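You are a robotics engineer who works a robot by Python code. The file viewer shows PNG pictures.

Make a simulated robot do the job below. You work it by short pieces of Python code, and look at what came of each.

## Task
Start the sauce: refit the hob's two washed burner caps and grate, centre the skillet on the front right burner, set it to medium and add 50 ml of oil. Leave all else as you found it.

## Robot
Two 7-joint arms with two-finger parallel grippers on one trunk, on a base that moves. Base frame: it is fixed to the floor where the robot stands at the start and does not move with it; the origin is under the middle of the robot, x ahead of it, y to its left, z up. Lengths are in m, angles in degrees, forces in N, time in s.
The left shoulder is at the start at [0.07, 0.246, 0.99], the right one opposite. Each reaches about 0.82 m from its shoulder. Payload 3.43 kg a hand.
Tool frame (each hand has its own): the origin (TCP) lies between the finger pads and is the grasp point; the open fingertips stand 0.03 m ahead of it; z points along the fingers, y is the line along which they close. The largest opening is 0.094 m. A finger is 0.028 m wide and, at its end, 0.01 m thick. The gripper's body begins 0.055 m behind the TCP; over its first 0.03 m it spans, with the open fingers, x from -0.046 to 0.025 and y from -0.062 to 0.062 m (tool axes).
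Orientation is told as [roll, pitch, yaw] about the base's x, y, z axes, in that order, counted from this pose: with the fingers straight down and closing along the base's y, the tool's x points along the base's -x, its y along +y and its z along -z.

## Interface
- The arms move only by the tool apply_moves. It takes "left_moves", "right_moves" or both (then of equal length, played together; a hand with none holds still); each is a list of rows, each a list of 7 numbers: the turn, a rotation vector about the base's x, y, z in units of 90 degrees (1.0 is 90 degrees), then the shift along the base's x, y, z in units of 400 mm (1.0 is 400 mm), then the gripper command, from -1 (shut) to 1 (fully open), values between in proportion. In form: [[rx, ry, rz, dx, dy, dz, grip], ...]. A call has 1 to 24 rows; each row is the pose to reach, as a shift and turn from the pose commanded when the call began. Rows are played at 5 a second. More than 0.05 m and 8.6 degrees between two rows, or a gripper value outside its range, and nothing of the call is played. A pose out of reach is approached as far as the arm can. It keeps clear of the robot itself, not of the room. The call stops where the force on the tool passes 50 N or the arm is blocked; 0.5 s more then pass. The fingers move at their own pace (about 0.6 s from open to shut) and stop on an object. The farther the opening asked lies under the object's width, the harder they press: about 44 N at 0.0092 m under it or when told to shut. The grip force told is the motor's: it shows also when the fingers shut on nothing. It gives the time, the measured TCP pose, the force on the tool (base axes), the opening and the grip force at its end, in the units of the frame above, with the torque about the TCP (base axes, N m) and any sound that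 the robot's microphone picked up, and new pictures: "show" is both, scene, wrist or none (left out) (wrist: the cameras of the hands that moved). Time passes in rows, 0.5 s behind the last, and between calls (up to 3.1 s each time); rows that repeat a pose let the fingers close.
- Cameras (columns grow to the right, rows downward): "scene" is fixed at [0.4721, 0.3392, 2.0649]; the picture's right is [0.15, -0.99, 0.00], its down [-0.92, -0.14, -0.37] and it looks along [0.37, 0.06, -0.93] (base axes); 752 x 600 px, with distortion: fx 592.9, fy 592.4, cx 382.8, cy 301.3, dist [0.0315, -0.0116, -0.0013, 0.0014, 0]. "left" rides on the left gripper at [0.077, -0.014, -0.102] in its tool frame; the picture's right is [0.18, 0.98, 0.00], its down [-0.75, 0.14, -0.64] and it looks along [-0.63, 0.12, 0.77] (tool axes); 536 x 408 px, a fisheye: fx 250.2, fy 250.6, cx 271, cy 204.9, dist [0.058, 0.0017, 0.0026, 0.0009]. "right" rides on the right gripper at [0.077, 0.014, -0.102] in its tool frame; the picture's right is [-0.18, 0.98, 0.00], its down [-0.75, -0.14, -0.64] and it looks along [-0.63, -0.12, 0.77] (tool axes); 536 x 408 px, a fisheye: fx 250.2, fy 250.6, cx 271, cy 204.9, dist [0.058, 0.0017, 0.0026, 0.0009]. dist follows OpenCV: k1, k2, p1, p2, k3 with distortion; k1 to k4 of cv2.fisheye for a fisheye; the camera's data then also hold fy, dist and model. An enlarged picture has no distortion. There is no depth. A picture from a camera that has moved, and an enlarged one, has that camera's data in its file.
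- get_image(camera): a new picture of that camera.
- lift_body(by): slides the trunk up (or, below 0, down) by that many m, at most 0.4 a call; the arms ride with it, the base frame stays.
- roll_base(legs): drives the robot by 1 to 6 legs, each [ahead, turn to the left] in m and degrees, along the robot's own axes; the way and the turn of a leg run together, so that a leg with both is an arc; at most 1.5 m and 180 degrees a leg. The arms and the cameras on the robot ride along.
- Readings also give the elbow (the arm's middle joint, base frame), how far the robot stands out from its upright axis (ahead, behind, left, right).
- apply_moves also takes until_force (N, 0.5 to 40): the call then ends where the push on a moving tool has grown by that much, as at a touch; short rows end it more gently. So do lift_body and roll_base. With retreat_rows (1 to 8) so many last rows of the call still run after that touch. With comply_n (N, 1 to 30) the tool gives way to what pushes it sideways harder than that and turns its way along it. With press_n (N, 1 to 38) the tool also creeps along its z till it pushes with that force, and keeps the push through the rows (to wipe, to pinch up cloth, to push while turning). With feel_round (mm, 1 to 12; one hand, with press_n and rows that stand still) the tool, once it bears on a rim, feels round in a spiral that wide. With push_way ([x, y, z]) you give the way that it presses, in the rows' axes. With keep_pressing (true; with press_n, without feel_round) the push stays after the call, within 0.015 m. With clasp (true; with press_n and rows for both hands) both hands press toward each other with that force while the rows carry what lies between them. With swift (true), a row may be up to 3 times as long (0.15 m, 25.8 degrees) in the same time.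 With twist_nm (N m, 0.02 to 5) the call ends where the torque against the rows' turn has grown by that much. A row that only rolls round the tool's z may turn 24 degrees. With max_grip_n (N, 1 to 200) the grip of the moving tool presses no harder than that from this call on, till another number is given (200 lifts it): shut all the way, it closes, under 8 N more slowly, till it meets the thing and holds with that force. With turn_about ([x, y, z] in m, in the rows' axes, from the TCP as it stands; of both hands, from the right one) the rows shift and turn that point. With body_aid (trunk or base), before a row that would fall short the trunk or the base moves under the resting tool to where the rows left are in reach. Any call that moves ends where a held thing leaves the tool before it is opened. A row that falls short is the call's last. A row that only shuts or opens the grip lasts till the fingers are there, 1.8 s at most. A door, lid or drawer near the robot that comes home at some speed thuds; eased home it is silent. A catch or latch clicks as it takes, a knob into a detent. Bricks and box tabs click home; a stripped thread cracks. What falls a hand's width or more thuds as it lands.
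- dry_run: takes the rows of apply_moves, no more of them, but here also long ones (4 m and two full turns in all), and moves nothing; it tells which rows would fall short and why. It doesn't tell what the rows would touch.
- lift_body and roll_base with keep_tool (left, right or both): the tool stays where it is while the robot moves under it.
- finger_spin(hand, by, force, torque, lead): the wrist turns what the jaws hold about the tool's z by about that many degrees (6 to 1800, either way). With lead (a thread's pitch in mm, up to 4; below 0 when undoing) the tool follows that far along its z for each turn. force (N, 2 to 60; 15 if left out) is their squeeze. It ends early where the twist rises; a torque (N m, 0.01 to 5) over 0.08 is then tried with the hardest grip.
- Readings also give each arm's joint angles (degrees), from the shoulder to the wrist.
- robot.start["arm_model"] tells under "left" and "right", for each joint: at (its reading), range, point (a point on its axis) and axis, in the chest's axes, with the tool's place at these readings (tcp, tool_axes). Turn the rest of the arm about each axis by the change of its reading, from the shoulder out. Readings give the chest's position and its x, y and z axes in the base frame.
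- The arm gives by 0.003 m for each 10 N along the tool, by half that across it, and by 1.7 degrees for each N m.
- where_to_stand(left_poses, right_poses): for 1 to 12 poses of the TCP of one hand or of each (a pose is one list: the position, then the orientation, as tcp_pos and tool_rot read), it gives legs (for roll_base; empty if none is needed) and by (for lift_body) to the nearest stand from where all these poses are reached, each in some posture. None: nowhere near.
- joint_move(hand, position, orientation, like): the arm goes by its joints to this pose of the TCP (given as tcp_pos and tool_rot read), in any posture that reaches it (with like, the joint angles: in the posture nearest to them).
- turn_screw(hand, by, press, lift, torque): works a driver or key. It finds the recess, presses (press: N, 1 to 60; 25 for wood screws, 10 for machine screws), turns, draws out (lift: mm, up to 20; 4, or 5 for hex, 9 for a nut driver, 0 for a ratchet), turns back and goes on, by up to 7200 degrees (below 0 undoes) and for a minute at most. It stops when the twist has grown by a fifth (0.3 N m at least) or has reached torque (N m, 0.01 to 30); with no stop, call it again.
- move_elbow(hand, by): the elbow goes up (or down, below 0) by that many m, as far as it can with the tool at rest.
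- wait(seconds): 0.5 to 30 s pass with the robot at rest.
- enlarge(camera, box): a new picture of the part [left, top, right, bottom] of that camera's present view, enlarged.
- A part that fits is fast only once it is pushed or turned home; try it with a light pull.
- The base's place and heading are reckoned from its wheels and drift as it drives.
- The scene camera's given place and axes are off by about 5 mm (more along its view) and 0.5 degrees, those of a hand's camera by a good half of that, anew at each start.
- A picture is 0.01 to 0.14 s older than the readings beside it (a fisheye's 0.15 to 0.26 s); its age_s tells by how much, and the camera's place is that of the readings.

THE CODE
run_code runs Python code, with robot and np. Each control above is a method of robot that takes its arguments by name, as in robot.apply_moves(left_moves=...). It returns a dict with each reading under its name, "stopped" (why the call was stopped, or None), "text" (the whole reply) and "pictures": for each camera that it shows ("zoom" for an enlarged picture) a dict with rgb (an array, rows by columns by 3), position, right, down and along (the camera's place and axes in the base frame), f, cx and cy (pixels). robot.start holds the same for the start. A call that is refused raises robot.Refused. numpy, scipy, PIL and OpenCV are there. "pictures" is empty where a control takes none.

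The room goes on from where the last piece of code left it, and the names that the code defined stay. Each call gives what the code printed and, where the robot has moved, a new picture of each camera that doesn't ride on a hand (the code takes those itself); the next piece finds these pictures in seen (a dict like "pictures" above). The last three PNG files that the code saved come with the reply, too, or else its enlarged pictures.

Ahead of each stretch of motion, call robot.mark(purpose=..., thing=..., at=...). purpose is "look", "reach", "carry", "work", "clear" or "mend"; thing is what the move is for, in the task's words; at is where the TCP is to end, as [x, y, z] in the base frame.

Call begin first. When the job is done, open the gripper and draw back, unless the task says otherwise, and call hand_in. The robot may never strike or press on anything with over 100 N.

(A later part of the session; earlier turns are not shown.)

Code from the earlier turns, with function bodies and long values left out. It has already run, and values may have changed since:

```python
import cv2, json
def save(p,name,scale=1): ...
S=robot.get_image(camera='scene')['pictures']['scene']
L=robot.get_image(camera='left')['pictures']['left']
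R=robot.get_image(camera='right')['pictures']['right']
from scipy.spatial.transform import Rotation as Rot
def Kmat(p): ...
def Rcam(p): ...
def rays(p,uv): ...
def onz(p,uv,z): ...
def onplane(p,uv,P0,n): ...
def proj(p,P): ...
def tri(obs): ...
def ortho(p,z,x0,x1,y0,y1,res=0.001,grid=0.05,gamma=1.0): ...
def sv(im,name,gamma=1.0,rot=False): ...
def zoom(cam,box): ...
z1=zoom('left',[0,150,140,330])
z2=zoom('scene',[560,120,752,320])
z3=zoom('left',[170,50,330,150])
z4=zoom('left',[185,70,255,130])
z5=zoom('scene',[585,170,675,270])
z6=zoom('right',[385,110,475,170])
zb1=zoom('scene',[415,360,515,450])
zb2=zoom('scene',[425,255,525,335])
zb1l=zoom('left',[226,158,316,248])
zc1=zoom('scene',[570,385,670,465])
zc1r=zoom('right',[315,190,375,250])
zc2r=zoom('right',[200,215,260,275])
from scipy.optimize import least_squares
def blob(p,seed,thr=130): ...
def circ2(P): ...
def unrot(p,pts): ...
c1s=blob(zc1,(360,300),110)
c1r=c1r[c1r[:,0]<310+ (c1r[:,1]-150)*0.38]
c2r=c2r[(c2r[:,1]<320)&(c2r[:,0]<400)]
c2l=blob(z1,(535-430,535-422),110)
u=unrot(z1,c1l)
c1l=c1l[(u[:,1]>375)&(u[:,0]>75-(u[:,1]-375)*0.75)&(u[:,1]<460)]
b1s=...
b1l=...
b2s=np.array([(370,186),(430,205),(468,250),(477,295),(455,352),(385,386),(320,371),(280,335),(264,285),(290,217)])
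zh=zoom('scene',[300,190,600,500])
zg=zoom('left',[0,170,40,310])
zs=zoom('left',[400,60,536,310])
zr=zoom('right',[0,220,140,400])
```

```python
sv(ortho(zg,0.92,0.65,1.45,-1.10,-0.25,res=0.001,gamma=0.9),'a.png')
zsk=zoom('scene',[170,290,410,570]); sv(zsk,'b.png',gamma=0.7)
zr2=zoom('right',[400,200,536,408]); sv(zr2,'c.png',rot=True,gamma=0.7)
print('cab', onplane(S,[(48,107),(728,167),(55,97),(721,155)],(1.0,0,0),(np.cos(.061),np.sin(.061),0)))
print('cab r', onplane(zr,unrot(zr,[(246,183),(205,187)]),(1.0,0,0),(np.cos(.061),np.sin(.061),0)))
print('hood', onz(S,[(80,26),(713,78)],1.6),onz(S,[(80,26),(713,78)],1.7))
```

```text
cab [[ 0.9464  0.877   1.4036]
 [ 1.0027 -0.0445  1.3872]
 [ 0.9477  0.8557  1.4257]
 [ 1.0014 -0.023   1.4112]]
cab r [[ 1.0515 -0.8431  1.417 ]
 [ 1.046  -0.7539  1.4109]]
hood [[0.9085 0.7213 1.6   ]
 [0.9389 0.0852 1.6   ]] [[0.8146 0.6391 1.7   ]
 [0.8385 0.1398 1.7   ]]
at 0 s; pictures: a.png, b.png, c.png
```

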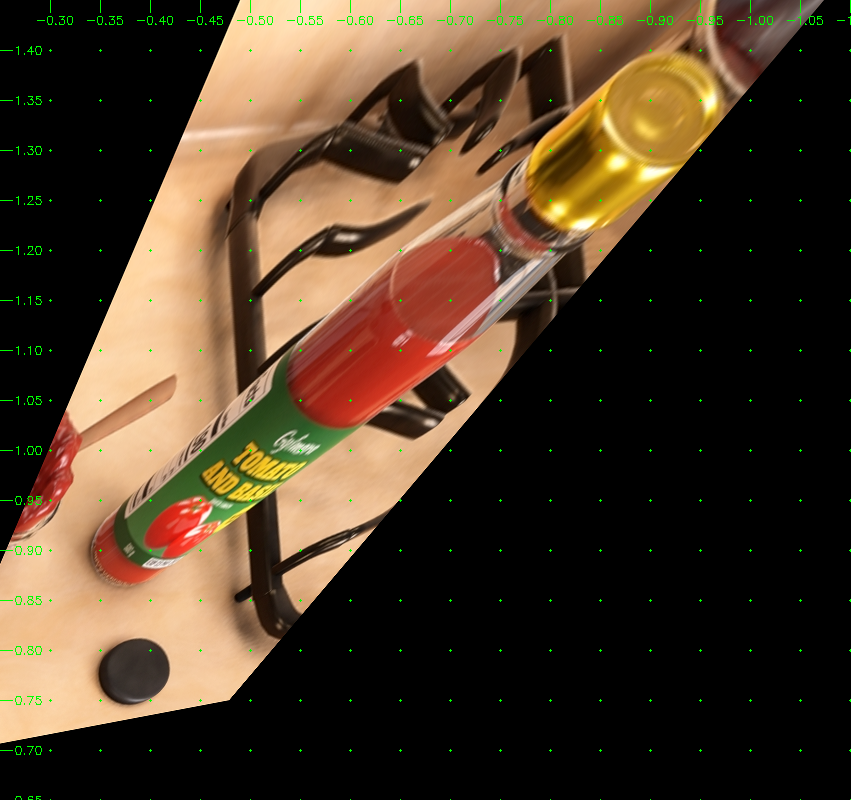

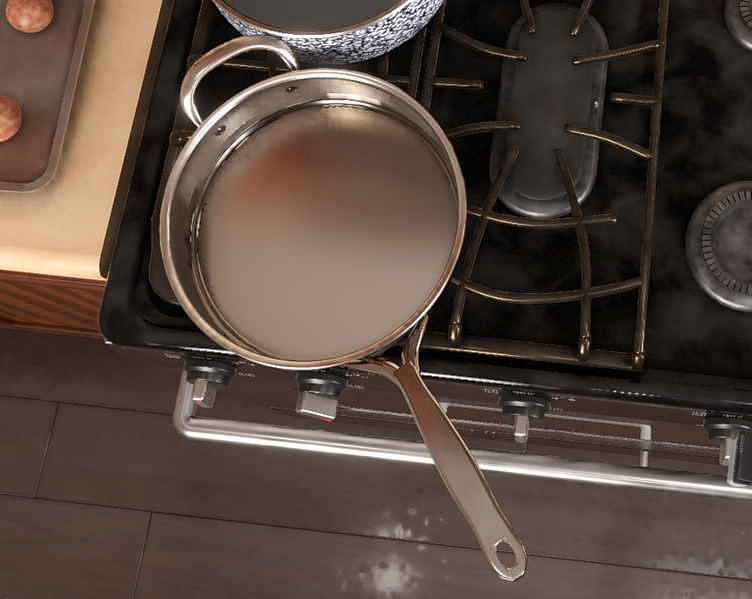

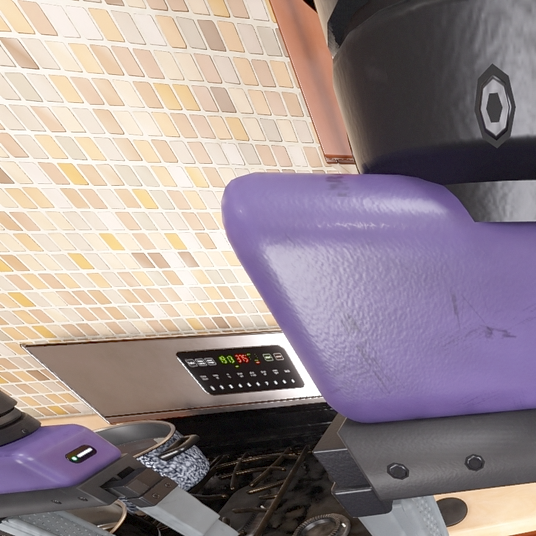

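```python
print('hole',tri([(zsk,[(506,555)]),(zs,unrot(zs,[(219,414)]))]))
print('neck',tri([(zsk,[(404,368)]),(zs,unrot(zs,[(304,236)]))]))
rim_s=np.array([(320,69),(400,90),(450,145),(466,215),(445,285),(400,340),(310,368),(230,349),(180,300),(160,225),(185,145),(240,93)])
rim_l=unrot(zs,[(147,205),(160,176),(200,143),(270,107),(350,88),(180,233),(250,233),(330,208),(400,164)])
for z in (0.98,0.99,1.0,1.01,1.02): print(z,circ2(onz(zsk,rim_s,z)),circ2(onz(zs,rim_l,z)))
print('knob FR red top',tri([(z4,unrot(z4,[(261,355)])),(z6,unrot(z6,[(371,267)]))]))
print('knob RR red top',tri([(z3,unrot(z3,[(142,266)])),(z6,unrot(z6,[(151,315)]))]))
print('dot FR',tri([(z4,unrot(z4,[(456,202)])),(z6,unrot(z6,[(461,186)]))]))
print('HI FR',tri([(z4,unrot(z4,[(124,161)])),(z6,unrot(z6,[(319,215)]))]))
print('oven bar corner',tri([(L,[(208,62)]),(R,[(381,112)])]))
print('drawer handle corner',tri([(L,[(289,53)]),(R,[(376,71)])]),tri([(L,[(356,65)]),(R,[(429,64)])]))
AM=robot.start['arm_model']
def fk(hand,q,allp=False):
    m=AM[hand];Rm=np.eye(3);t=np.zeros(3);pts=[]
    for i in range(7):
        p=np.array(m['point'][i]);a=np.array(m['axis'][i]);a=a/np.linalg.norm(a)
        pts.append(Rm@p+t)
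        th=np.radians(q[i]-m['at'][i]);Kx=np.array([[0,-a[2],a[1]],[a[2],0,-a[0]],[-a[1],a[0],0]])
        Ri=np.eye(3)+np.sin(th)*Kx+(1-np.cos(th))*Kx@Kx
        t=Rm@(p-Ri@p)+t;Rm=Rm@Ri
    P=Rm@np.array(m['tcp'])+t;A=Rm@np.array(m['tool_axes']).T
    return (P,A,np.array(pts)) if allp else (P,A)
for h in ('left','right'):
    print(fk(h,[0,0,0,0,0,0,0],True))
print([m for m in dir(robot) if not m.startswith('_')])
print(robot.where_to_stand(right_poses=[[0.775,-0.385,0.93,0,0,0],[0.976,0.224,0.94,0,0,40]]))
print(robot.where_to_stand(left_poses=[[0.775,-0.385,0.93,0,0,-40],[0.976,0.224,0.94,0,0,0]]))
```

```text
hole (array([0.4462, 0.3868, 1.0517]), [0.0046, 0.0046])
neck (array([0.5689, 0.4957, 1.0111]), [0.0055, 0.0055])
0.98 (array([0.694 , 0.6029, 0.1319]), np.float64(0.0004691812829870079)) (array([0.6993, 0.6593, 0.1417]), np.float64(0.0007507024559895437))
0.99 (array([0.6919, 0.6005, 0.1307]), np.float64(0.00046440852619372697)) (array([0.6899, 0.6406, 0.1363]), np.float64(0.0007125099156660153))
1.0 (array([0.6899, 0.598 , 0.1295]), np.float64(0.00045964431113341975)) (array([0.6806, 0.6219, 0.1309]), np.float64(0.000674811420025484))
1.01 (array([0.6879, 0.5956, 0.1282]), np.float64(0.0004548886066270963)) (array([0.6712, 0.6031, 0.1255]), np.float64(0.0006376435948463877))
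1.02 (array([0.6858, 0.5932, 0.127 ]), np.float64(0.0004501413796349496)) (array([0.6619, 0.5844, 0.1201]), np.float64(0.0006010412580735591))
knob FR red top (array([0.5568, 0.1052, 0.8504]), [0.0005, 0.0005])
knob RR red top (array([0.5494, 0.2109, 0.8513]), [0.0013, 0.0013])
dot FR (array([0.5956, 0.0641, 0.854 ]), [0.0003, 0.0003])
HI FR (array([0.5914, 0.1384, 0.8537]), [0.0008, 0.0008])
oven bar corner (array([0.5407, 0.0592, 0.7345]), [0.0009, 0.0009])
drawer handle corner (array([0.5492, 0.2532, 0.1934]), [0.0045, 0.0045]) (array([0.528 , 0.5284, 0.1955]), [0.003, 0.003])
(array([ 0.0701,  0.2464, -0.8139]), array([[-1.    ,  0.    ,  0.0001],
       [ 0.    ,  1.    ,  0.    ],
       [-0.0001,  0.    , -1.    ]]), array([[ 0.0699,  0.1771,  0.0001],
       [ 0.0699,  0.2463,  0.0001],
       [ 0.07  ,  0.2463, -0.0867],
       [ 0.0403,  0.2463, -0.2894],
       [ 0.07  ,  0.2464, -0.3964],
       [ 0.07  ,  0.2464, -0.6239],
       [ 0.07  ,  0.2464, -0.6789]]))
(array([ 0.0701, -0.2463, -0.8139]), array([[-1.    ,  0.    ,  0.0003],
       [ 0.    ,  1.    , -0.0002],
       [-0.0003, -0.0002, -1.    ]]), array([[ 0.0699, -0.177 ,  0.0001],
       [ 0.0699, -0.2462,  0.0001],
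       [ 0.0699, -0.2463, -0.0868],
       [ 0.0403, -0.2462, -0.2895],
       [ 0.07  , -0.2463, -0.3964],
       [ 0.07  , -0.2464, -0.6239],
       [ 0.07  , -0.2463, -0.6789]]))
['Refused', 'start']
{'stopped': None, 'text': 'legs: [[0.0, 14.0], [0.3092, 0.0], [0.0, 46.0]]\nby: 0.0', 'legs': [[0.0, 14.0], [0.3092, 0.0], [0.0, 46.0]], 'by': 0.0, 'pictures': {}}
{'stopped': None, 'text': 'legs: [[0.0, -31.0], [0.4373, 0.0], [0.0, 1.0]]\nby: 0.1', 'legs': [[0.0, -31.0], [0.4373, 0.0], [0.0, 1.0]], 'by': 0.1, 'pictures': {}}
at 0 s; pictures: scene
```

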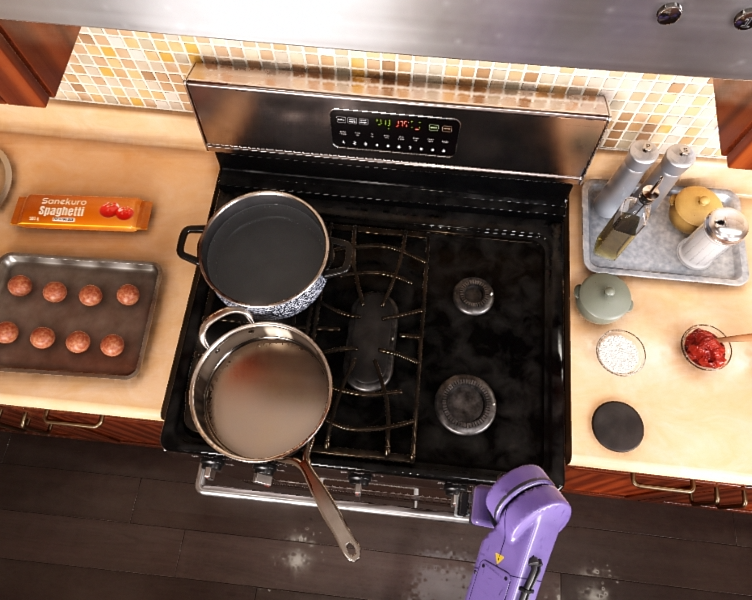

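```python
print('drawer handle',tri([(S,[(633,484)]),(R,[(306,168)]),(L,[(105,114)])]),tri([(S,[(693,492)]),(R,[(264,176)]),(L,[(64,115)])]))
print('door bottom',onplane(R,[(318,98),(237,116),(163,139)],(0.69,-0.1,0),(np.cos(.061),np.sin(.061),0)))
R0=np.diag([-1.,1,-1])
def rpy2R(rpy): return Rot.from_euler('xyz',rpy,degrees=True).as_matrix()@R0
def R2rpy(M): return Rot.from_matrix(M@R0.T).as_euler('xyz',degrees=True)
def planeimg(p,O,U,V,u0,u1,v0,v1,res,grid=0.01,gamma=1.0):
    us=np.arange(u0,u1,res);vs=np.arange(v0,v1,res);Uu,Vv=np.meshgrid(us,vs)
    P=np.array(O)+Uu.reshape(-1,1)*np.array(U)+Vv.reshape(-1,1)*np.array(V)
    uv=proj(p,P).reshape(Uu.shape+(2,)).astype(np.float32)
    im=cv2.remap(p['rgb'],uv[...,0],uv[...,1],cv2.INTER_CUBIC)
    im=np.ascontiguousarray((255*(im/255.)**gamma).astype(np.uint8))
    for u in np.arange(np.ceil(u0/grid)*grid,u1,grid):
        c=int(round((u-u0)/res));cv2.putText(im,'%d'%round(u*1000),(c-10,12),0,0.4,(0,255,0),1)
        for v in np.arange(np.ceil(v0/grid)*grid,v1,grid):
            r=int(round((v-v0)/res));cv2.circle(im,(c,r),1,(0,255,0),-1)
    for v in np.arange(np.ceil(v0/grid)*grid,v1,grid):
        r=int(round((v-v0)/res));cv2.putText(im,'%d'%round(v*1000),(0,r+4),0,0.4,(0,255,0),1)
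    return im
zf1=zoom('left',[100,110,230,240]);zf2=zoom('left',[320,140,450,270])
Pl=np.array(robot.start['left_tcp_pos']);Al=rpy2R(robot.start['left_tool_rot'])
i1=planeimg(zf1,Pl-0.047*Al[:,1],Al[:,0],Al[:,2],-0.03,0.03,-0.04,0.045,0.000125)
i2=planeimg(zf2,Pl+0.047*Al[:,1],Al[:,0],Al[:,2],-0.03,0.03,-0.04,0.045,0.000125)
sv(np.hstack([i1,i2]),'a.png');sv(np.hstack([zf1['rgb'],zf2['rgb']]),'b.png')
zf3=zoom('right',[480,170,536,260]);sv(zf3,'c.png',rot=True)
```

```text
drawer handle (array([ 0.6597, -0.1585,  0.7686]), [0.0011, 0.0005, 0.0016]) (array([ 0.6639, -0.2751,  0.7724]), [0.0018, 0.0014, 0.0011])
door bottom [[ 0.6849 -0.0168  0.0866]
 [ 0.7111 -0.445   0.0731]
 [ 0.7385 -0.8941  0.0854]]
at 0 s; pictures: a.png, b.png, c.png
```

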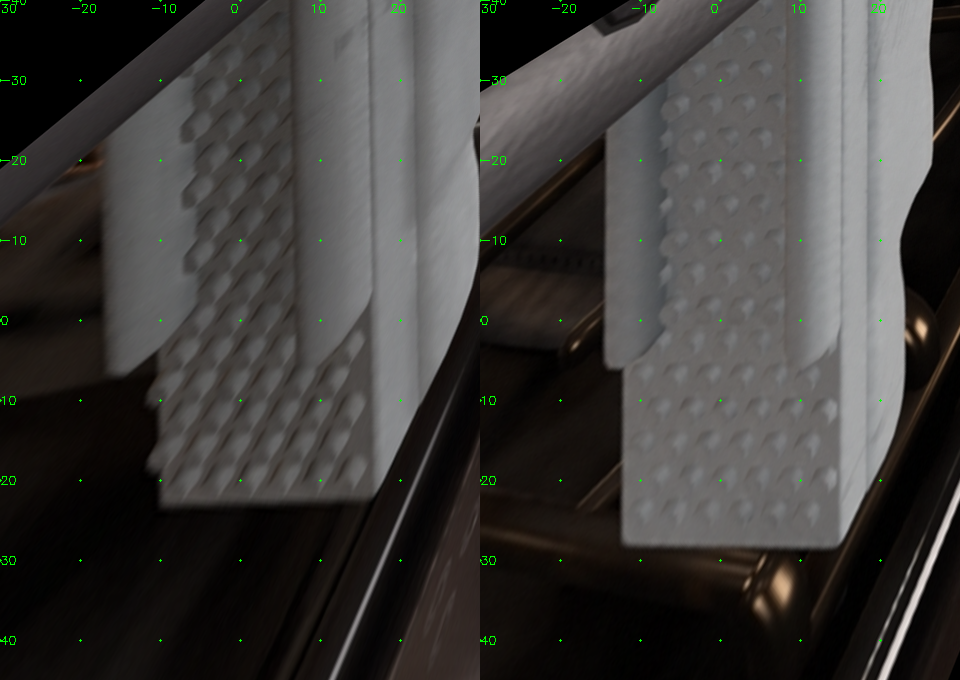

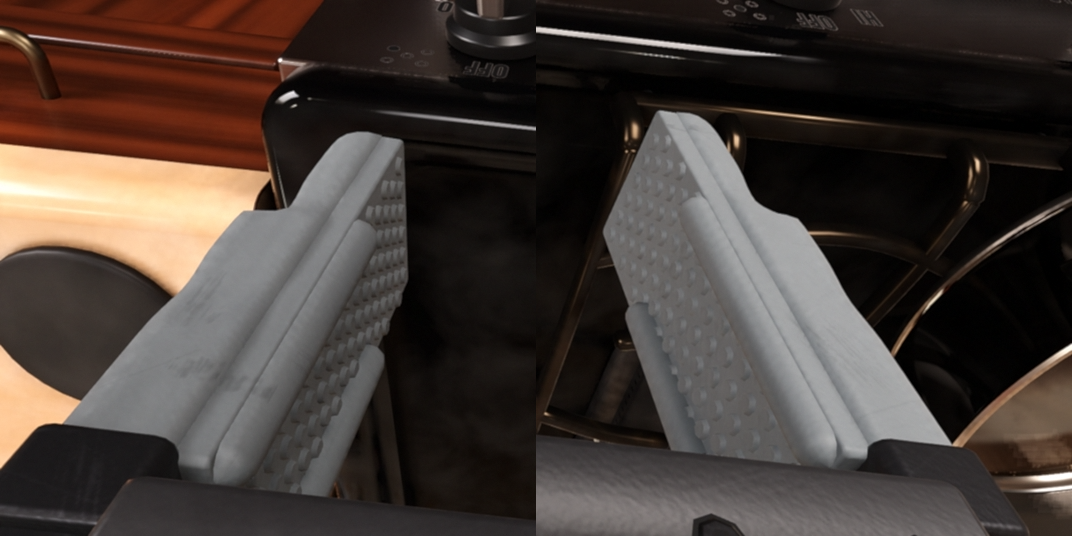

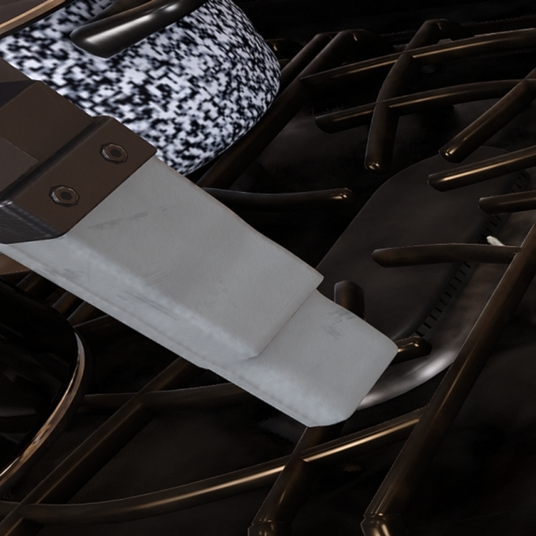

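```python
print('cab corner',tri([(S,[(728,167)]),(zr2,unrot(zr2,[(327,162)]))]))
# bottle: base corners, cap, spout
print('base',onz(z5,[(162,505),(288,541),(183,402)],0.912))
for z in (1.10,1.12,1.14,1.16,1.18):
    print(z,'cap',onz(z5,[(499,134)],z),'tip',onz(z5,[(564,46)],z),'P',onz(z2,[(396,78)],z),'S',onz(z2,[(506,90)],z),'sugar',onz(z2,[(632,313)],z-0.05))
print('P base',onz(z2,[(283,245)],0.912),'sugar base',onz(z2,[(541,392)],0.912),'green',onz(S,[(597,303)],0.91))
print('jar base',onz(zg,unrot(zg,[(190,335)]),0.91))
for z in (1.05,1.07,1.09): print(onz(zg,unrot(zg,[(465,135)]),z))
```

```text
cab corner (array([ 0.9788, -0.0225,  1.4128]), [0.0066, 0.0066])
base [[ 1.1063 -0.0208  0.912 ]
 [ 1.0988 -0.0658  0.912 ]
 [ 1.1495 -0.0274  0.912 ]]
1.1 cap [ 1.1502 -0.0638  1.1   ] tip [ 1.1863 -0.0845  1.1   ] P [ 1.2553 -0.0582  1.1   ] S [ 1.2568 -0.1286  1.1   ] sugar [ 1.1344 -0.2278  1.05  ]
1.12 cap [ 1.1361 -0.0554  1.12  ] tip [ 1.1715 -0.0758  1.12  ] P [ 1.2391 -0.05    1.12  ] S [ 1.2405 -0.1189  1.12  ] sugar [ 1.1213 -0.2166  1.07  ]
1.14 cap [ 1.1221 -0.0471  1.14  ] tip [ 1.1567 -0.067   1.14  ] P [ 1.2228 -0.0418  1.14  ] S [ 1.2243 -0.1092  1.14  ] sugar [ 1.1083 -0.2055  1.09  ]
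1.16 cap [ 1.108  -0.0387  1.16  ] tip [ 1.1419 -0.0582  1.16  ] P [ 1.2066 -0.0335  1.16  ] S [ 1.208  -0.0995  1.16  ] sugar [ 1.0952 -0.1943  1.11  ]
1.18 cap [ 1.0939 -0.0304  1.18  ] tip [ 1.1271 -0.0494  1.18  ] P [ 1.1904 -0.0253  1.18  ] S [ 1.1917 -0.0898  1.18  ] sugar [ 1.0822 -0.1831  1.13  ]
P base [ 1.2431 -0.0512  0.912 ] sugar base [ 1.1483 -0.2365  0.912 ] green [ 0.995  -0.0313  0.91  ]
jar base [ 0.9229 -0.4098  0.91  ]
[ 0.9807 -0.4764  1.05  ]
[ 0.9259 -0.4094  1.07  ]
[ 0.8711 -0.3424  1.09  ]
at 0 s; pictures: none, as the robot has not moved
```

```python
def drive_sim(legs,st=(0,0,0)):
    x,y,h=st;h=np.radians(h)
    for s,t in legs:
        t=np.radians(t)
        if abs(t)<1e-6: x+=s*np.cos(h);y+=s*np.sin(h)
        else: x+=s/t*(np.sin(h+t)-np.sin(h));y+=-s/t*(np.cos(h+t)-np.cos(h));h+=t
    return np.array([x,y,np.degrees(h)])
mk=lambda v:[[0.08,v[0]],[v[1],0],[0.08,3.5-v[0]]]
o=least_squares(lambda v:(drive_sim(mk(v))[:2]-[0.375,-0.23]),[-38,0.29]);legs=[[float(a),float(b)] for a,b in mk(o.x)];print(legs)
robot.mark(purpose='reach',thing='large burner cap',at=[0.76,-0.07,0.935])
r=robot.roll_base(legs=legs);print(r['text']);last=r
L2=robot.get_image(camera='left')['pictures']['left'];R2=robot.get_image(camera='right')['pictures']['right']
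def big(p,name,gamma=0.8,rot=True,s=2):
    sv(cv2.resize(p['rgb'],None,fx=s,fy=s,interpolation=cv2.INTER_CUBIC),name,gamma,rot)
big(L2,'a.png');big(R2,'b.png')
```

```text
[[0.08, -38.57361392233938], [0.2894935763261289, 0.0], [0.08, 42.07361392233938]]
time_s: 5.8
left_tcp_pos: [0.8966, -0.003, 1.1406]
left_tool_rot: [0.0, 0.0, 4.1]
left_ft_force: [0.7, -0.5, 0.2]
left_moment: [0.01, -0.02, 0.01]
left_finger_gap: 0.094
left_grasp_force: 0.1
left_joint angles: [156.7, 0.6, 13.6, 57.5, 37.4, -124.2, 54.6]
left_elbow: [0.5755, 0.0325, 1.2442]
right_tcp_pos: [0.7694, -0.3989, 1.241]
right_tool_rot: [0.2, 0.0, 4.3]
right_ft_force: [0.5, -0.1, 0.7]
right_moment: [0.03, -0.02, -0.02]
right_finger_gap: 0.0941
right_grasp_force: 0.0
right_joint angles: [169.7, 27.3, 50.3, 73.6, 45.0, -163.6, 110.5]
right_elbow: [0.5434, -0.5742, 1.2488]
trunk travel left (down, up): [-0.57, 0.27]
robot x, y, heading: [0.3802, -0.2229, 4.1]
stands out: [0.59, 0.272, 0.309, 0.44]
chest position: [0.3839, -0.2263, 0.9904]
chest axes: [[0.9973, 0.0731, 0.0], [-0.0731, 0.9973, 0.0005], [0.0, -0.0005, 1.0]]
at 6 s; pictures: scene, a.png, b.png
```

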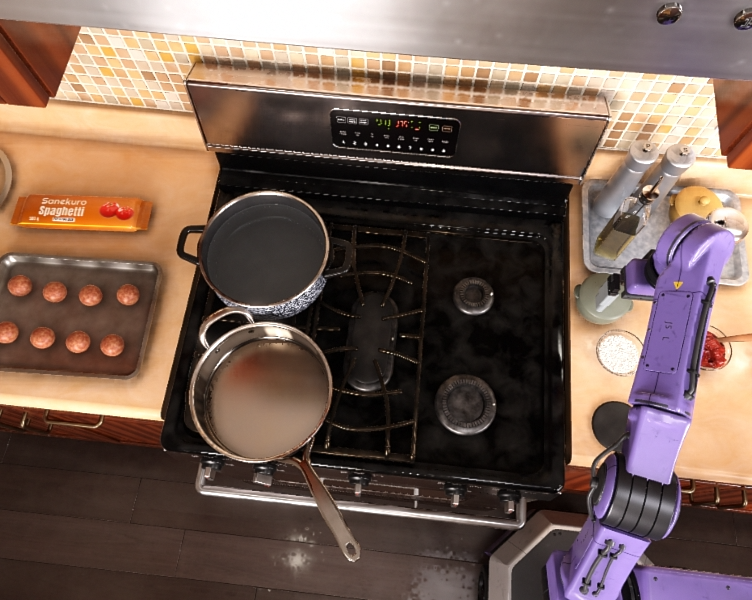

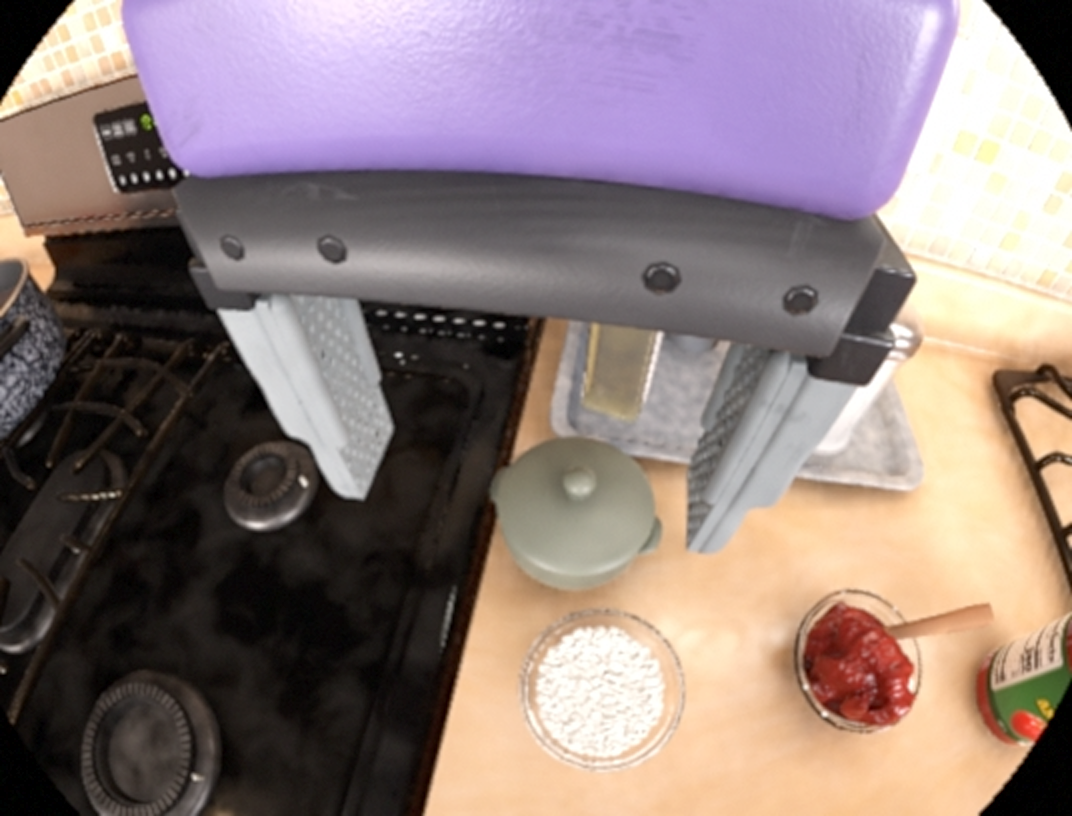

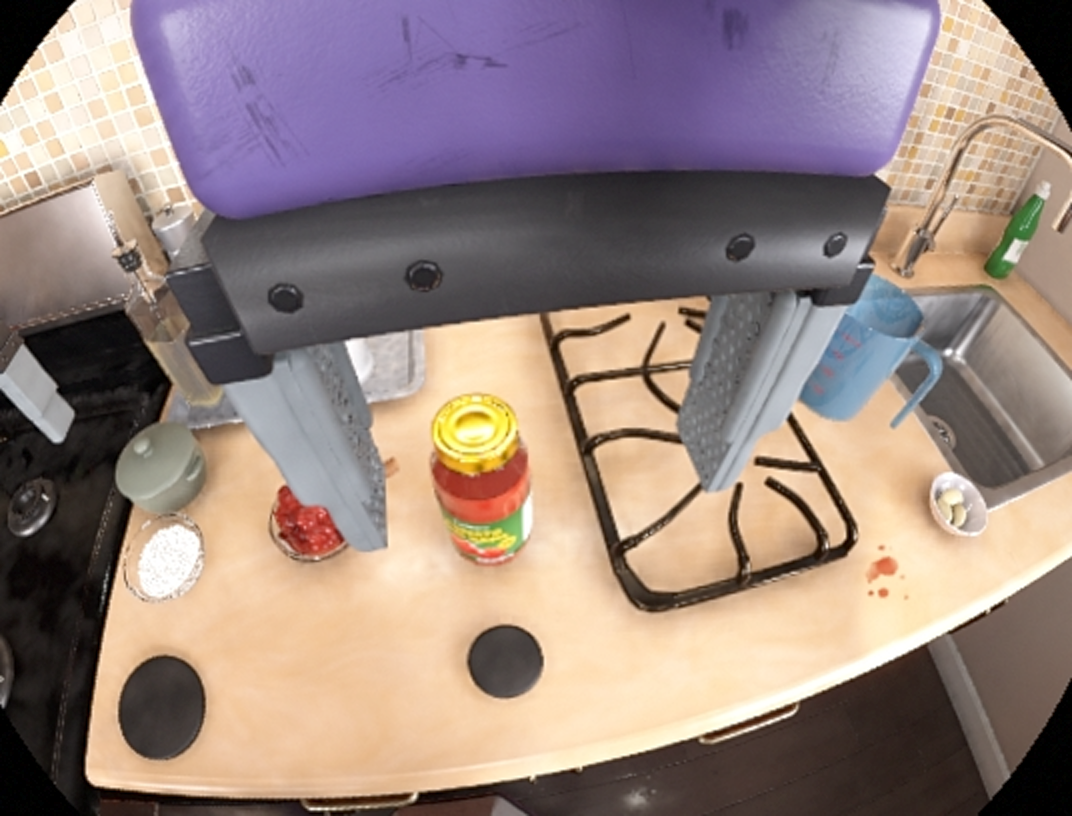

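```python
def zat(cam,ref,P,half):
    u,v=proj(ref,P);H,W=ref['rgb'].shape[:2]
    b=[max(0,u-half),max(0,v-half),min(W,u+half),min(H,v+half)]
    return zoom(cam,[int(round(x)) for x in b])
y_c1=zat('right',R2,(0.741,-0.07,0.915),34);y_c2=zat('right',R2,(0.775,-0.385,0.915),34)
y_b2=zat('left',L2,(0.976,0.224,0.91),36);y_b1=zat('left',L2,(0.743,0.217,0.91),50)
y_b2r=zat('right',R2,(0.976,0.224,0.91),22)
sv(np.hstack([y_c1['rgb'],y_c2['rgb']]),'a.png',0.7)
sv(np.hstack([y_b1['rgb'],y_b2['rgb'],y_b2r['rgb']]),'b.png',0.55)
y_g=zoom('right',[95,90,285,280]);sv(ortho(y_g,0.925,0.70,1.35,-1.0,-0.35,res=0.0007),'c.png')
```

```text
at 6 s; pictures: a.png, b.png, c.png
```

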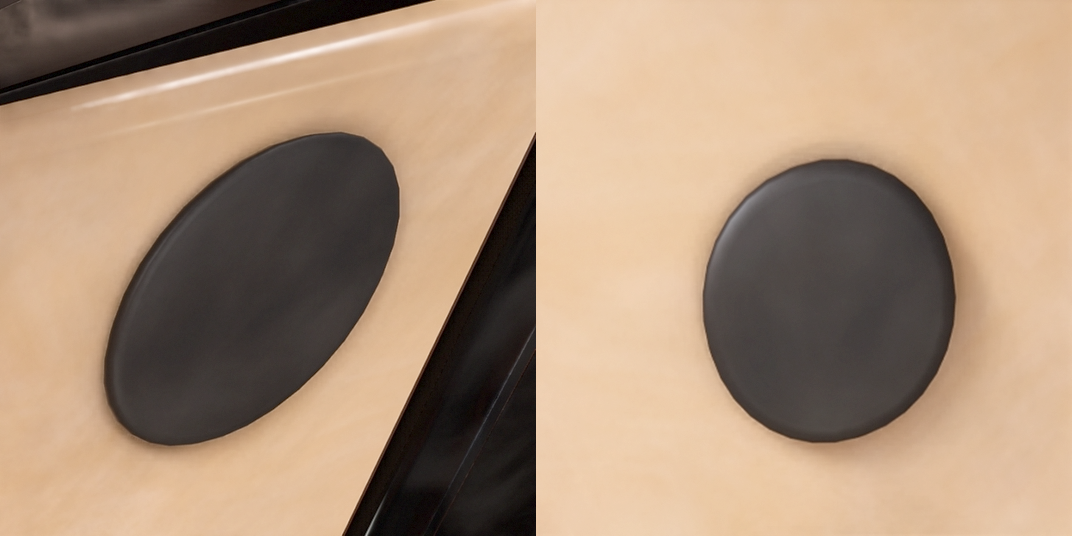

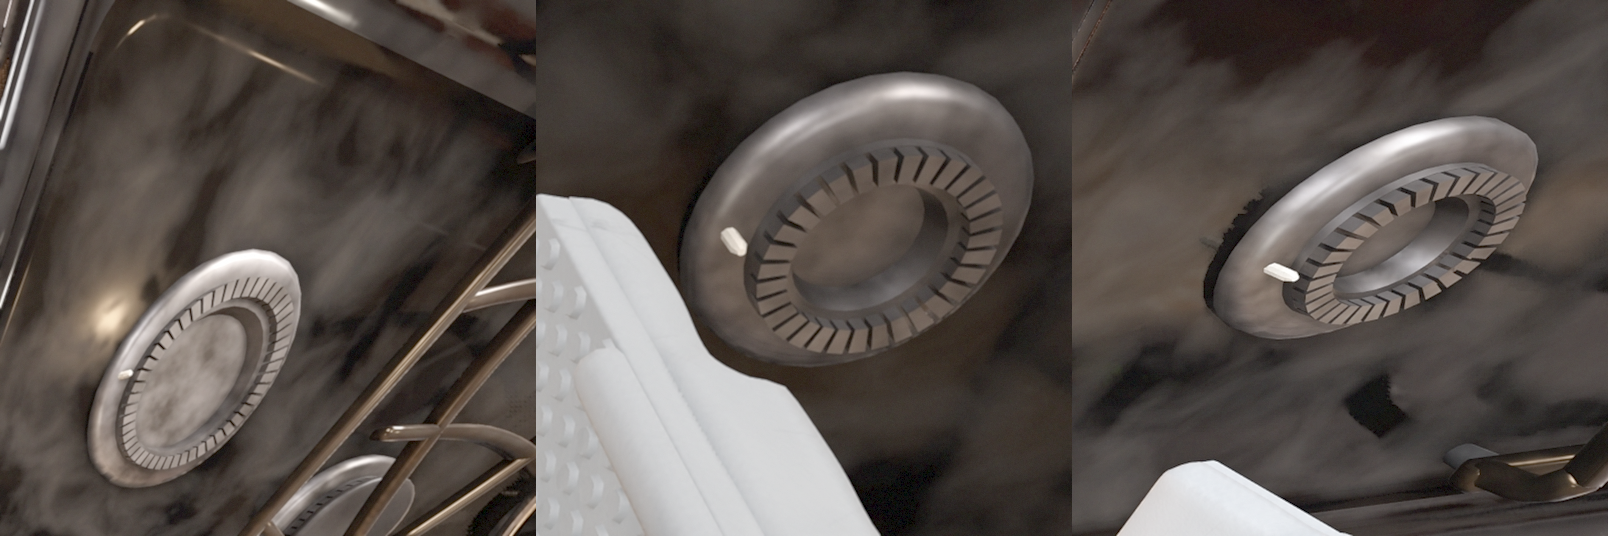

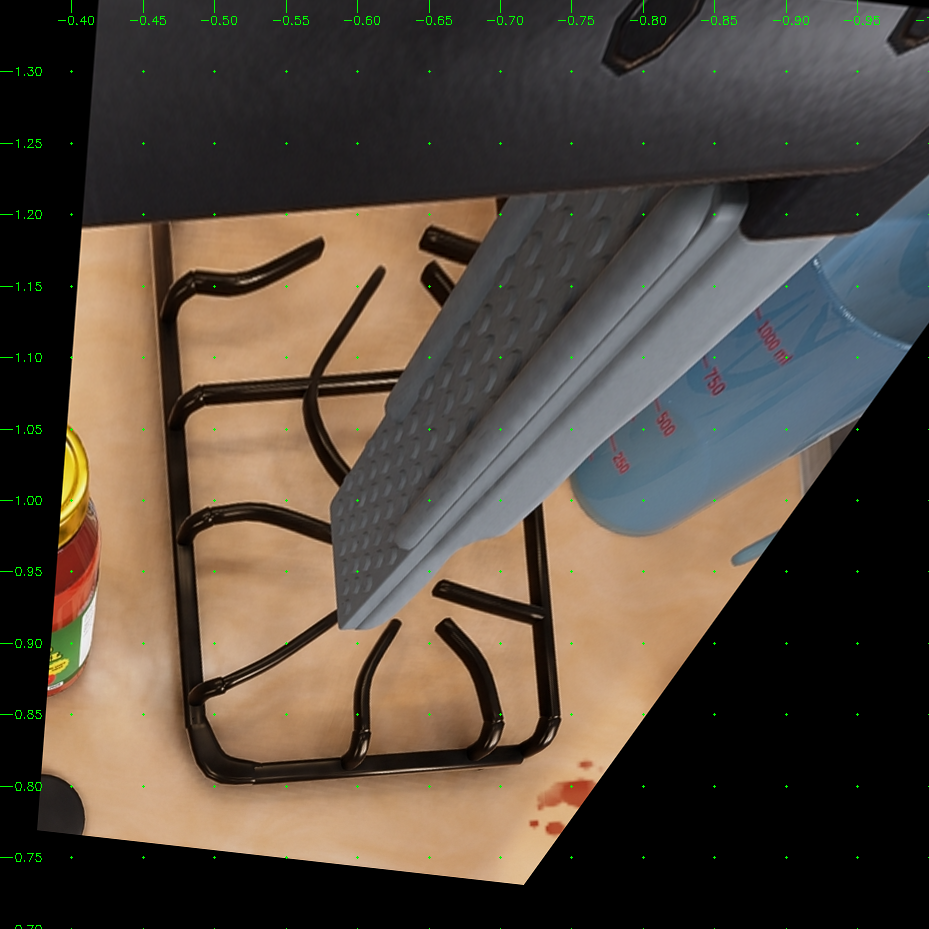

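```python
g1=zat('right',R2,(0.83,-0.50,0.925),30);g2=zat('right',R2,(0.84,-0.715,0.925),30)
g3=zat('left',L2,(1.27,-0.50,0.925),28)
sv(np.hstack([g1['rgb'][::-1,::-1],g2['rgb'][::-1,::-1],g3['rgb'][::-1,::-1]]),'a.png',0.55)
g4=zoom('scene',[160,330,290,470]);sv(g4,'b.png',0.45)
g5=zoom('scene',[380,400,580,540]);sv(g5,'c.png',0.45)
```

```text
at 6 s; pictures: a.png, b.png, c.png
```

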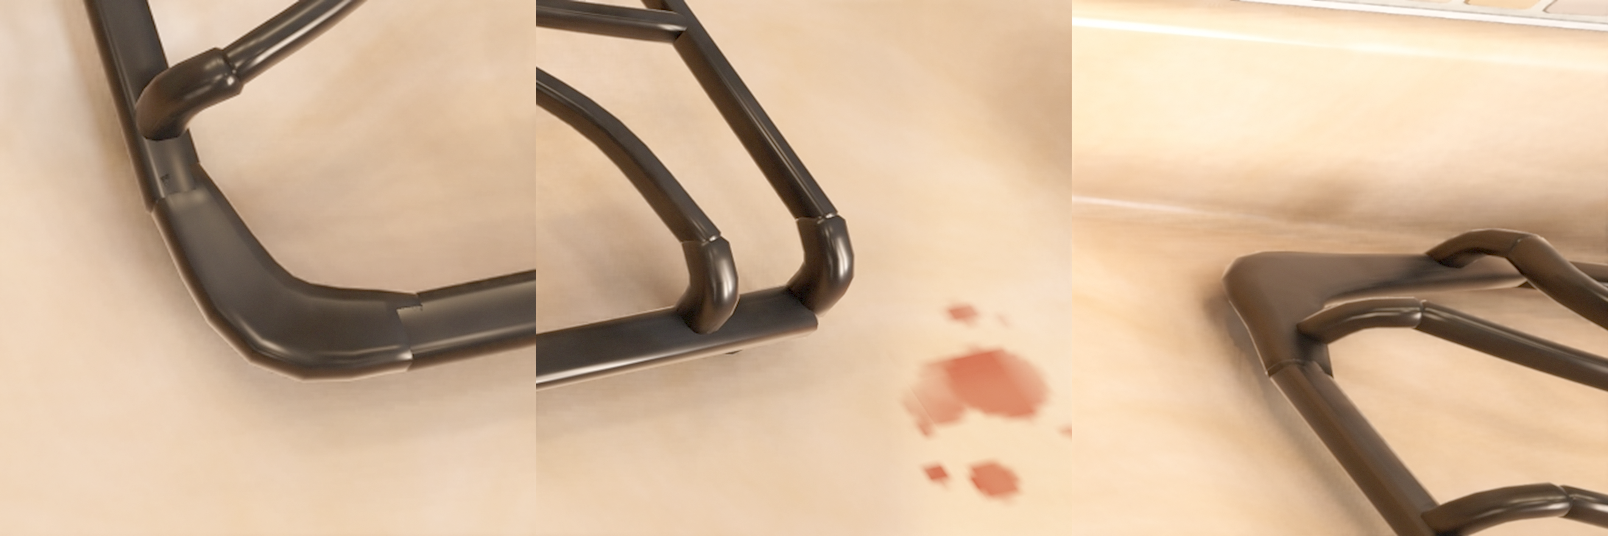

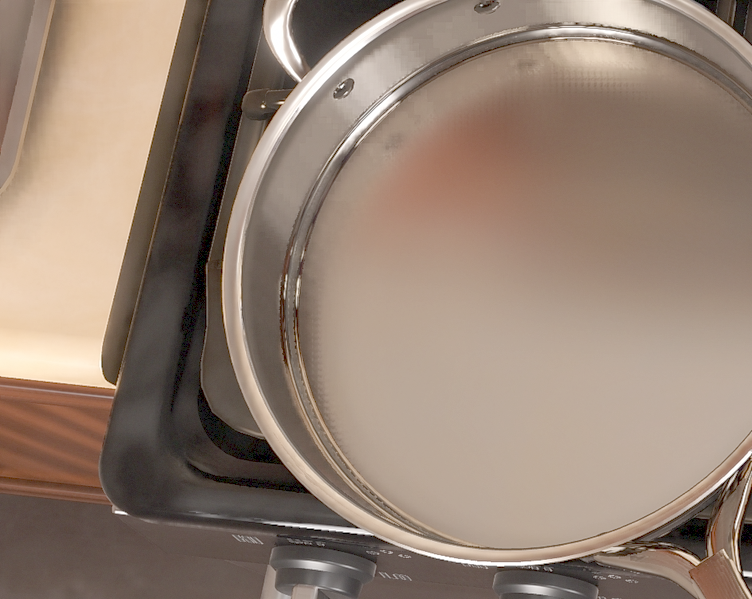

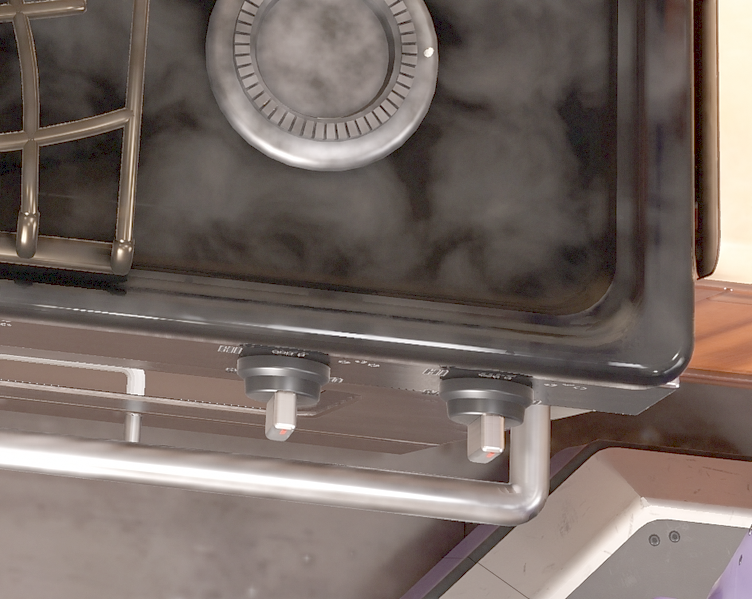

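```python
from scipy.ndimage import map_coordinates, gaussian_filter
def edge_pts(p,c,r,z,span=0.004,n=90,sign=1,ch=0,angs=None):
    # subpixel edge along radial lines (sign=1: brighter outside)
    g=gaussian_filter(p['rgb'][...,ch].astype(float),0.8);out=[]
    rs=np.linspace(r-span,r+span,81)
    for a in (np.linspace(0,2*np.pi,n,endpoint=False) if angs is None else np.radians(angs)):
        P=np.c_[c[0]+rs*np.cos(a),c[1]+rs*np.sin(a),np.full(81,z)];uv=proj(p,P)
        if uv.min()<2 or uv[:,0].max()>g.shape[1]-3 or uv[:,1].max()>g.shape[0]-3: continue
        v=map_coordinates(g,[uv[:,1],uv[:,0]],order=1);d=sign*np.gradient(gaussian_filter(v,1.5));i=d.argmax()
        if 2<i<78: out.append(uv[i])
    return np.array(out)
def refine(p,c0,z,**k):
    c,_=circ2(onz(p,c0,z));return edge_pts(p,c[:2],c[2],z,**k)
e_c1=refine(y_c1,blob(y_c1,(250,290),100),0.915);e_c2=refine(y_c2,blob(y_c2,(290,300),100),0.915)
e_c1s=refine(zc1,c1s,0.915)
e_b1=np.array([(262,281),(285,293),(292,325),(273,385),(230,440),(185,465),(150,470),(127,453),(123,415),(140,365),(175,320),(220,289)])
e_b2=np.array([(925,156),(975,172),(1002,215),(985,275),(935,328),(880,350),(825,353),(775,331),(757,290),(775,235),(820,188),(870,163)])-[536,0]
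e_b2r=np.array([(1495,171),(1525,190),(1510,235),(1455,283),(1390,316),(1335,323),(1306,302),(1322,260),(1375,215),(1435,184)])-[1072,0]
for z in (0.905,0.91,0.915,0.92):
    print('z',z)
    for nm,p,c in (('c1 R2',y_c1,e_c1),('c1 S',zc1,e_c1s),('c2 R2',y_c2,e_c2),('b1 L2',y_b1,e_b1),('b2 L2',y_b2,e_b2),('b2 R2',y_b2r,e_b2r)):
        print('  ',nm,*circ2(onz(p,c,z)))
print('ign2',tri([(y_b2,[(742-536,250)]),(y_b2r,[(1297-1072,277)])]),tri([(y_b2,[(742-536,250)]),(zb2,[(503,285)])]))
print('ign1',tri([(y_b1,[(131,373)]),(zb1,[(571,290)]),(zb1l,[(92,308)])]))
```

```text
z 0.905
   c1 R2 [ 0.7397 -0.0548  0.0505] 0.0004410578371489039
   c1 S [ 0.7446 -0.0771  0.0496] 0.00019044358434401262
   c2 R2 [ 0.7819 -0.3778  0.0323] 0.00011983701098358668
   b1 L2 [0.7258 0.2348 0.0495] 0.0009187486830262506
   b2 L2 [0.9653 0.2489 0.0312] 0.00047694192894668155
   b2 R2 [0.9705 0.253  0.0309] 0.00020109710886553715
z 0.91
   c1 R2 [ 0.7392 -0.0586  0.0499] 0.00043589562948270766
   c1 S [ 0.7435 -0.0753  0.0494] 0.00018964330031105356
   c2 R2 [ 0.7809 -0.378   0.0319] 0.00011846713286991356
   b1 L2 [0.7273 0.231  0.0488] 0.0009063380024663149
   b2 L2 [0.9632 0.2448 0.0307] 0.00046977730082440293
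   b2 R2 [0.9673 0.2456 0.0305] 0.0001991595684371246
z 0.915
   c1 R2 [ 0.7386 -0.0625  0.0494] 0.00043073171375311234
   c1 S [ 0.7423 -0.0736  0.0492] 0.00018884283467747454
   c2 R2 [ 0.7798 -0.3781  0.0315] 0.00011709715667304957
   b1 L2 [0.7287 0.2272 0.048 ] 0.0008939607968887729
   b2 L2 [0.9611 0.2408 0.0303] 0.000462611985831354
   b2 R2 [0.9642 0.2383 0.0302] 0.00019721696635322493
z 0.92
   c1 R2 [ 0.7381 -0.0663  0.0488] 0.0004255661522080817
   c1 S [ 0.7411 -0.0718  0.049 ] 0.000188042187076444
   c2 R2 [ 0.7788 -0.3782  0.0312] 0.00011572708339845257
   b1 L2 [0.7302 0.2233 0.0473] 0.0008816178311487032
   b2 L2 [0.959  0.2367 0.0298] 0.00045544601216091635
   b2 R2 [0.961  0.2309 0.0298] 0.00019526918195419268
ign2 (array([0.9699, 0.2057, 0.9133]), [0.0016, 0.0016]) (array([0.9644, 0.1903, 0.9383]), [0.0065, 0.0065])
ign1 (array([0.7405, 0.1669, 0.9243]), [0.0027, 0.0067, 0.0049])
at 6 s; pictures: none, as the robot has not moved
```

```python
from scipy.interpolate import PchipInterpolator, CubicSpline
from scipy.spatial.transform import Slerp
def pose(h,r=None):
    r=r or last; return np.array(r[h+'_tcp_pos']),rpy2R(r[h+'_tool_rot'])
G={'left':1.0,'right':1.0}
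def gap2g(w): return float(np.clip(2*w/0.094-1,-1,1))
def asR(o): 
    o=np.array(o,float); return o if o.shape==(3,3) else rpy2R(o)
def dense(h,wps,smooth=0.03,start=None):
    P0,A0=start or pose(h);Ps=[P0];As=[A0];gs=[G[h]]
    for w in wps:
        Ps.append(Ps[-1] if w[0] is None else np.array(w[0],float));As.append(As[-1] if w[1] is None else asR(w[1]));gs.append(gs[-1] if len(w)<3 or w[2] is None else w[2])
    Ps=np.array(Ps);Rs=Rot.from_matrix(np.array(As))
    seg=[max(np.linalg.norm(Ps[i+1]-Ps[i]),np.degrees((Rs[i+1]*Rs[i].inv()).magnitude())*0.05/8.6,1e-4) for i in range(len(Ps)-1)]
    s=np.r_[0,np.cumsum(seg)];N=600;t=np.linspace(0,s[-1],N)
    P=np.c_[[np.interp(t,s,Ps[:,k]) for k in range(3)]].T;Q=Slerp(s,Rs)(np.clip(t,0,s[-1])).as_quat();g=np.interp(t,s,gs)
    for i in range(1,N):
        if Q[i]@Q[i-1]<0:Q[i]*=-1
    if len(wps)>1 and smooth>0:
        k=int(min(N//4,max(1,smooth/s[-1]*N)));ker=np.hanning(2*k+3)[1:-1];ker/=ker.sum()
        def sm(X):
            Xp=np.vstack([2*X[0]-X[k:0:-1],X,2*X[-1]-X[-2:-k-2:-1]]);return np.c_[[np.convolve(Xp[:,j],ker,'valid') for j in range(X.shape[1])]].T
        P=sm(P);Q=sm(Q)
    return dict(P=P,Q=Q,g=g,L=s[-1],P0=P0,A0=A0)
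def prof(n,ramp=3):
    v=np.minimum(1,np.minimum(np.arange(1,n+1),np.arange(n,0,-1))/(ramp+1.));return np.cumsum(v)/v.sum(),v.sum()/v.max()
def plan(left=None,right=None,step=0.04,ramp=3,smooth=0.03,nmin=2):
    D={h:dense(h,w,smooth) for h,w in (('left',left),('right',right)) if w}
    Lm=max(d['L'] for d in D.values());n=nmin
    while Lm/prof(n,ramp)[1]>step:n+=1
    u=prof(n,ramp)[0];out={}
    for h,d in D.items():
        x=np.linspace(0,1,len(d['P']));f=lambda X:np.c_[[np.interp(u,x,X[:,k]) for k in range(X.shape[1])]].T
        out[h]=dict(P=f(d['P']),A=Rot.from_quat(f(d['Q'])).as_matrix(),g=np.interp(u,x,d['g']),P0=d['P0'],A0=d['A0'])
    return out
def rows_of(d,i0,i1):
    P0,A0=(d['P0'],d['A0']) if i0==0 else (d['P'][i0-1],d['A'][i0-1])
    return [[float(v) for v in np.r_[Rot.from_matrix(d['A'][i]@A0.T).as_rotvec()/(np.pi/2),(d['P'][i]-P0)/0.4,np.clip(d['g'][i],-1,1)]] for i in range(i0,min(i1,len(d['P'])))]
def rep(r,hs=('left','right')):
    print('t',r.get('time_s'),'stopped:',r['stopped'])
    for h in hs: print(' ',h,r[h+'_tcp_pos'],r[h+'_tool_rot'],'F',r[h+'_ft_force'],'M',r[h+'_moment'],'gap',r[h+'_finger_gap'],r[h+'_grasp_force'],'q',r[h+'_joint angles'],'el',r[h+'_elbow'])
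    for ln in r['text'].split('\n'):
        if not ln.startswith(('time_s','left_tcp','left_tool','left_ft_force:','left_moment:','left_finger','left_grasp','left_joint','left_elbow','right_tcp','right_tool','right_ft_force:','right_moment:','right_finger','right_grasp','right_joint','right_elbow','stands out','chest axes','robot x','chest pos')): print('  |',ln)
def run(pl,**kw):
    global last
    n=len(next(iter(pl.values()))['P'])
    for i0 in range(0,n,24):
        r=robot.apply_moves(**{h+'_moves':rows_of(d,i0,i0+24) for h,d in pl.items()},**kw);last=r
        for h,d in pl.items(): G[h]=float(d['g'][min(i0+23,n-1)])
        if r['stopped']:break
    print('rows',n);rep(r,pl.keys());return r
def dry(pl):
    n=len(next(iter(pl.values()))['P']);idx=np.unique(np.linspace(0,n-1,min(n,24)).round().astype(int))
    r=robot.dry_run(**{h+'_moves':[rows_of(d,0,n)[i] for i in idx] for h,d in pl.items()});print('rows',n,r['text'])
def rel(h,ds,g=None,**kw):
    global last
    if g is not None:G[h]=g
    r=robot.apply_moves(**{h+'_moves':[[0,0,0]+[float(x)/0.4 for x in d]+[G[h]] for d in ds]},**kw);last=r;rep(r,(h,));return r
def cam(c): return robot.get_image(camera=c)['pictures'][c]
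pl=plan(left=[([0.775,-0.058,0.99],[0,0,4])],right=[([0.95,-0.575,1.11],[0,0,4])]);dry(pl)
```

```text
rows 11 every row is in reach
at 6 s; pictures: scene
```

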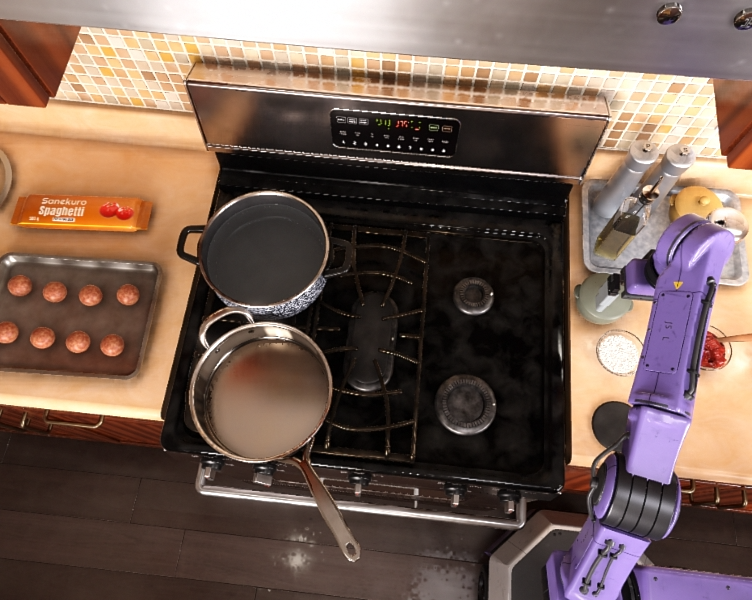

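```python
robot.mark(purpose='reach',thing='large burner cap',at=[0.765,-0.06,0.935])
last=robot.lift_body(by=0.12,keep_tool='both');rep(last)
pl=plan(left=[([0.775,-0.058,0.985],[0,0,4])],right=[([0.86,-0.57,1.17],[0,0,-45]),([0.99,-0.59,1.08],[0,0,-85])]);run(pl)
L3=cam('left');R3=cam('right');big(L3,'a.png');big(R3,'b.png')
```

```text
t 8.2 stopped: None
  left [0.8986, -0.0046, 1.1391] [0.0, 0.1, 4.1] F [0.3, 0.4, -0.7] M [0.02, -0.02, -0.01] gap 0.094 0.0 q [158.6, 1.3, 11.7, 80.7, 22.7, -94.0, 39.8] el [0.5679, 0.0365, 1.3701]
  right [0.7691, -0.3991, 1.2405] [0.2, 0.0, 4.3] F [0.2, 0.6, 0.2] M [-0.02, 0.0, 0.04] gap 0.0941 0.0 q [155.2, 46.9, 67.5, 101.2, 10.9, -139.6, 107.1] el [0.5837, -0.6505, 1.3027]
  | trunk travel left (down, up): [-0.69, 0.15]
rows 16
t 12.0 stopped: None
  left [0.774, -0.0577, 0.9872] [0.0, 0.0, 4.0] F [-0.3, 0.0, 1.0] M [0.0, -0.01, 0.03] gap 0.094 0.0 q [168.7, -3.0, 17.8, 122.1, 13.3, -53.9, 33.0] el [0.52, 0.0082, 1.3883]
  right [0.9908, -0.5885, 1.0802] [-0.3, 0.1, -85.2] F [-0.9, 0.0, 0.4] M [-0.02, -0.01, 0.02] gap 0.0941 0.1 q [131.2, 45.3, 47.4, 64.8, -22.9, -113.9, 136.4] el [0.6613, -0.6408, 1.2412]
  | left joints allow a turn about the tool's z of: [320.0, -140.0]
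  | right joints allow a turn about the tool's z of: [80.0, -340.0]
  | trunk travel left (down, up): [-0.69, 0.15]
at 12 s; pictures: scene, a.png, b.png
```

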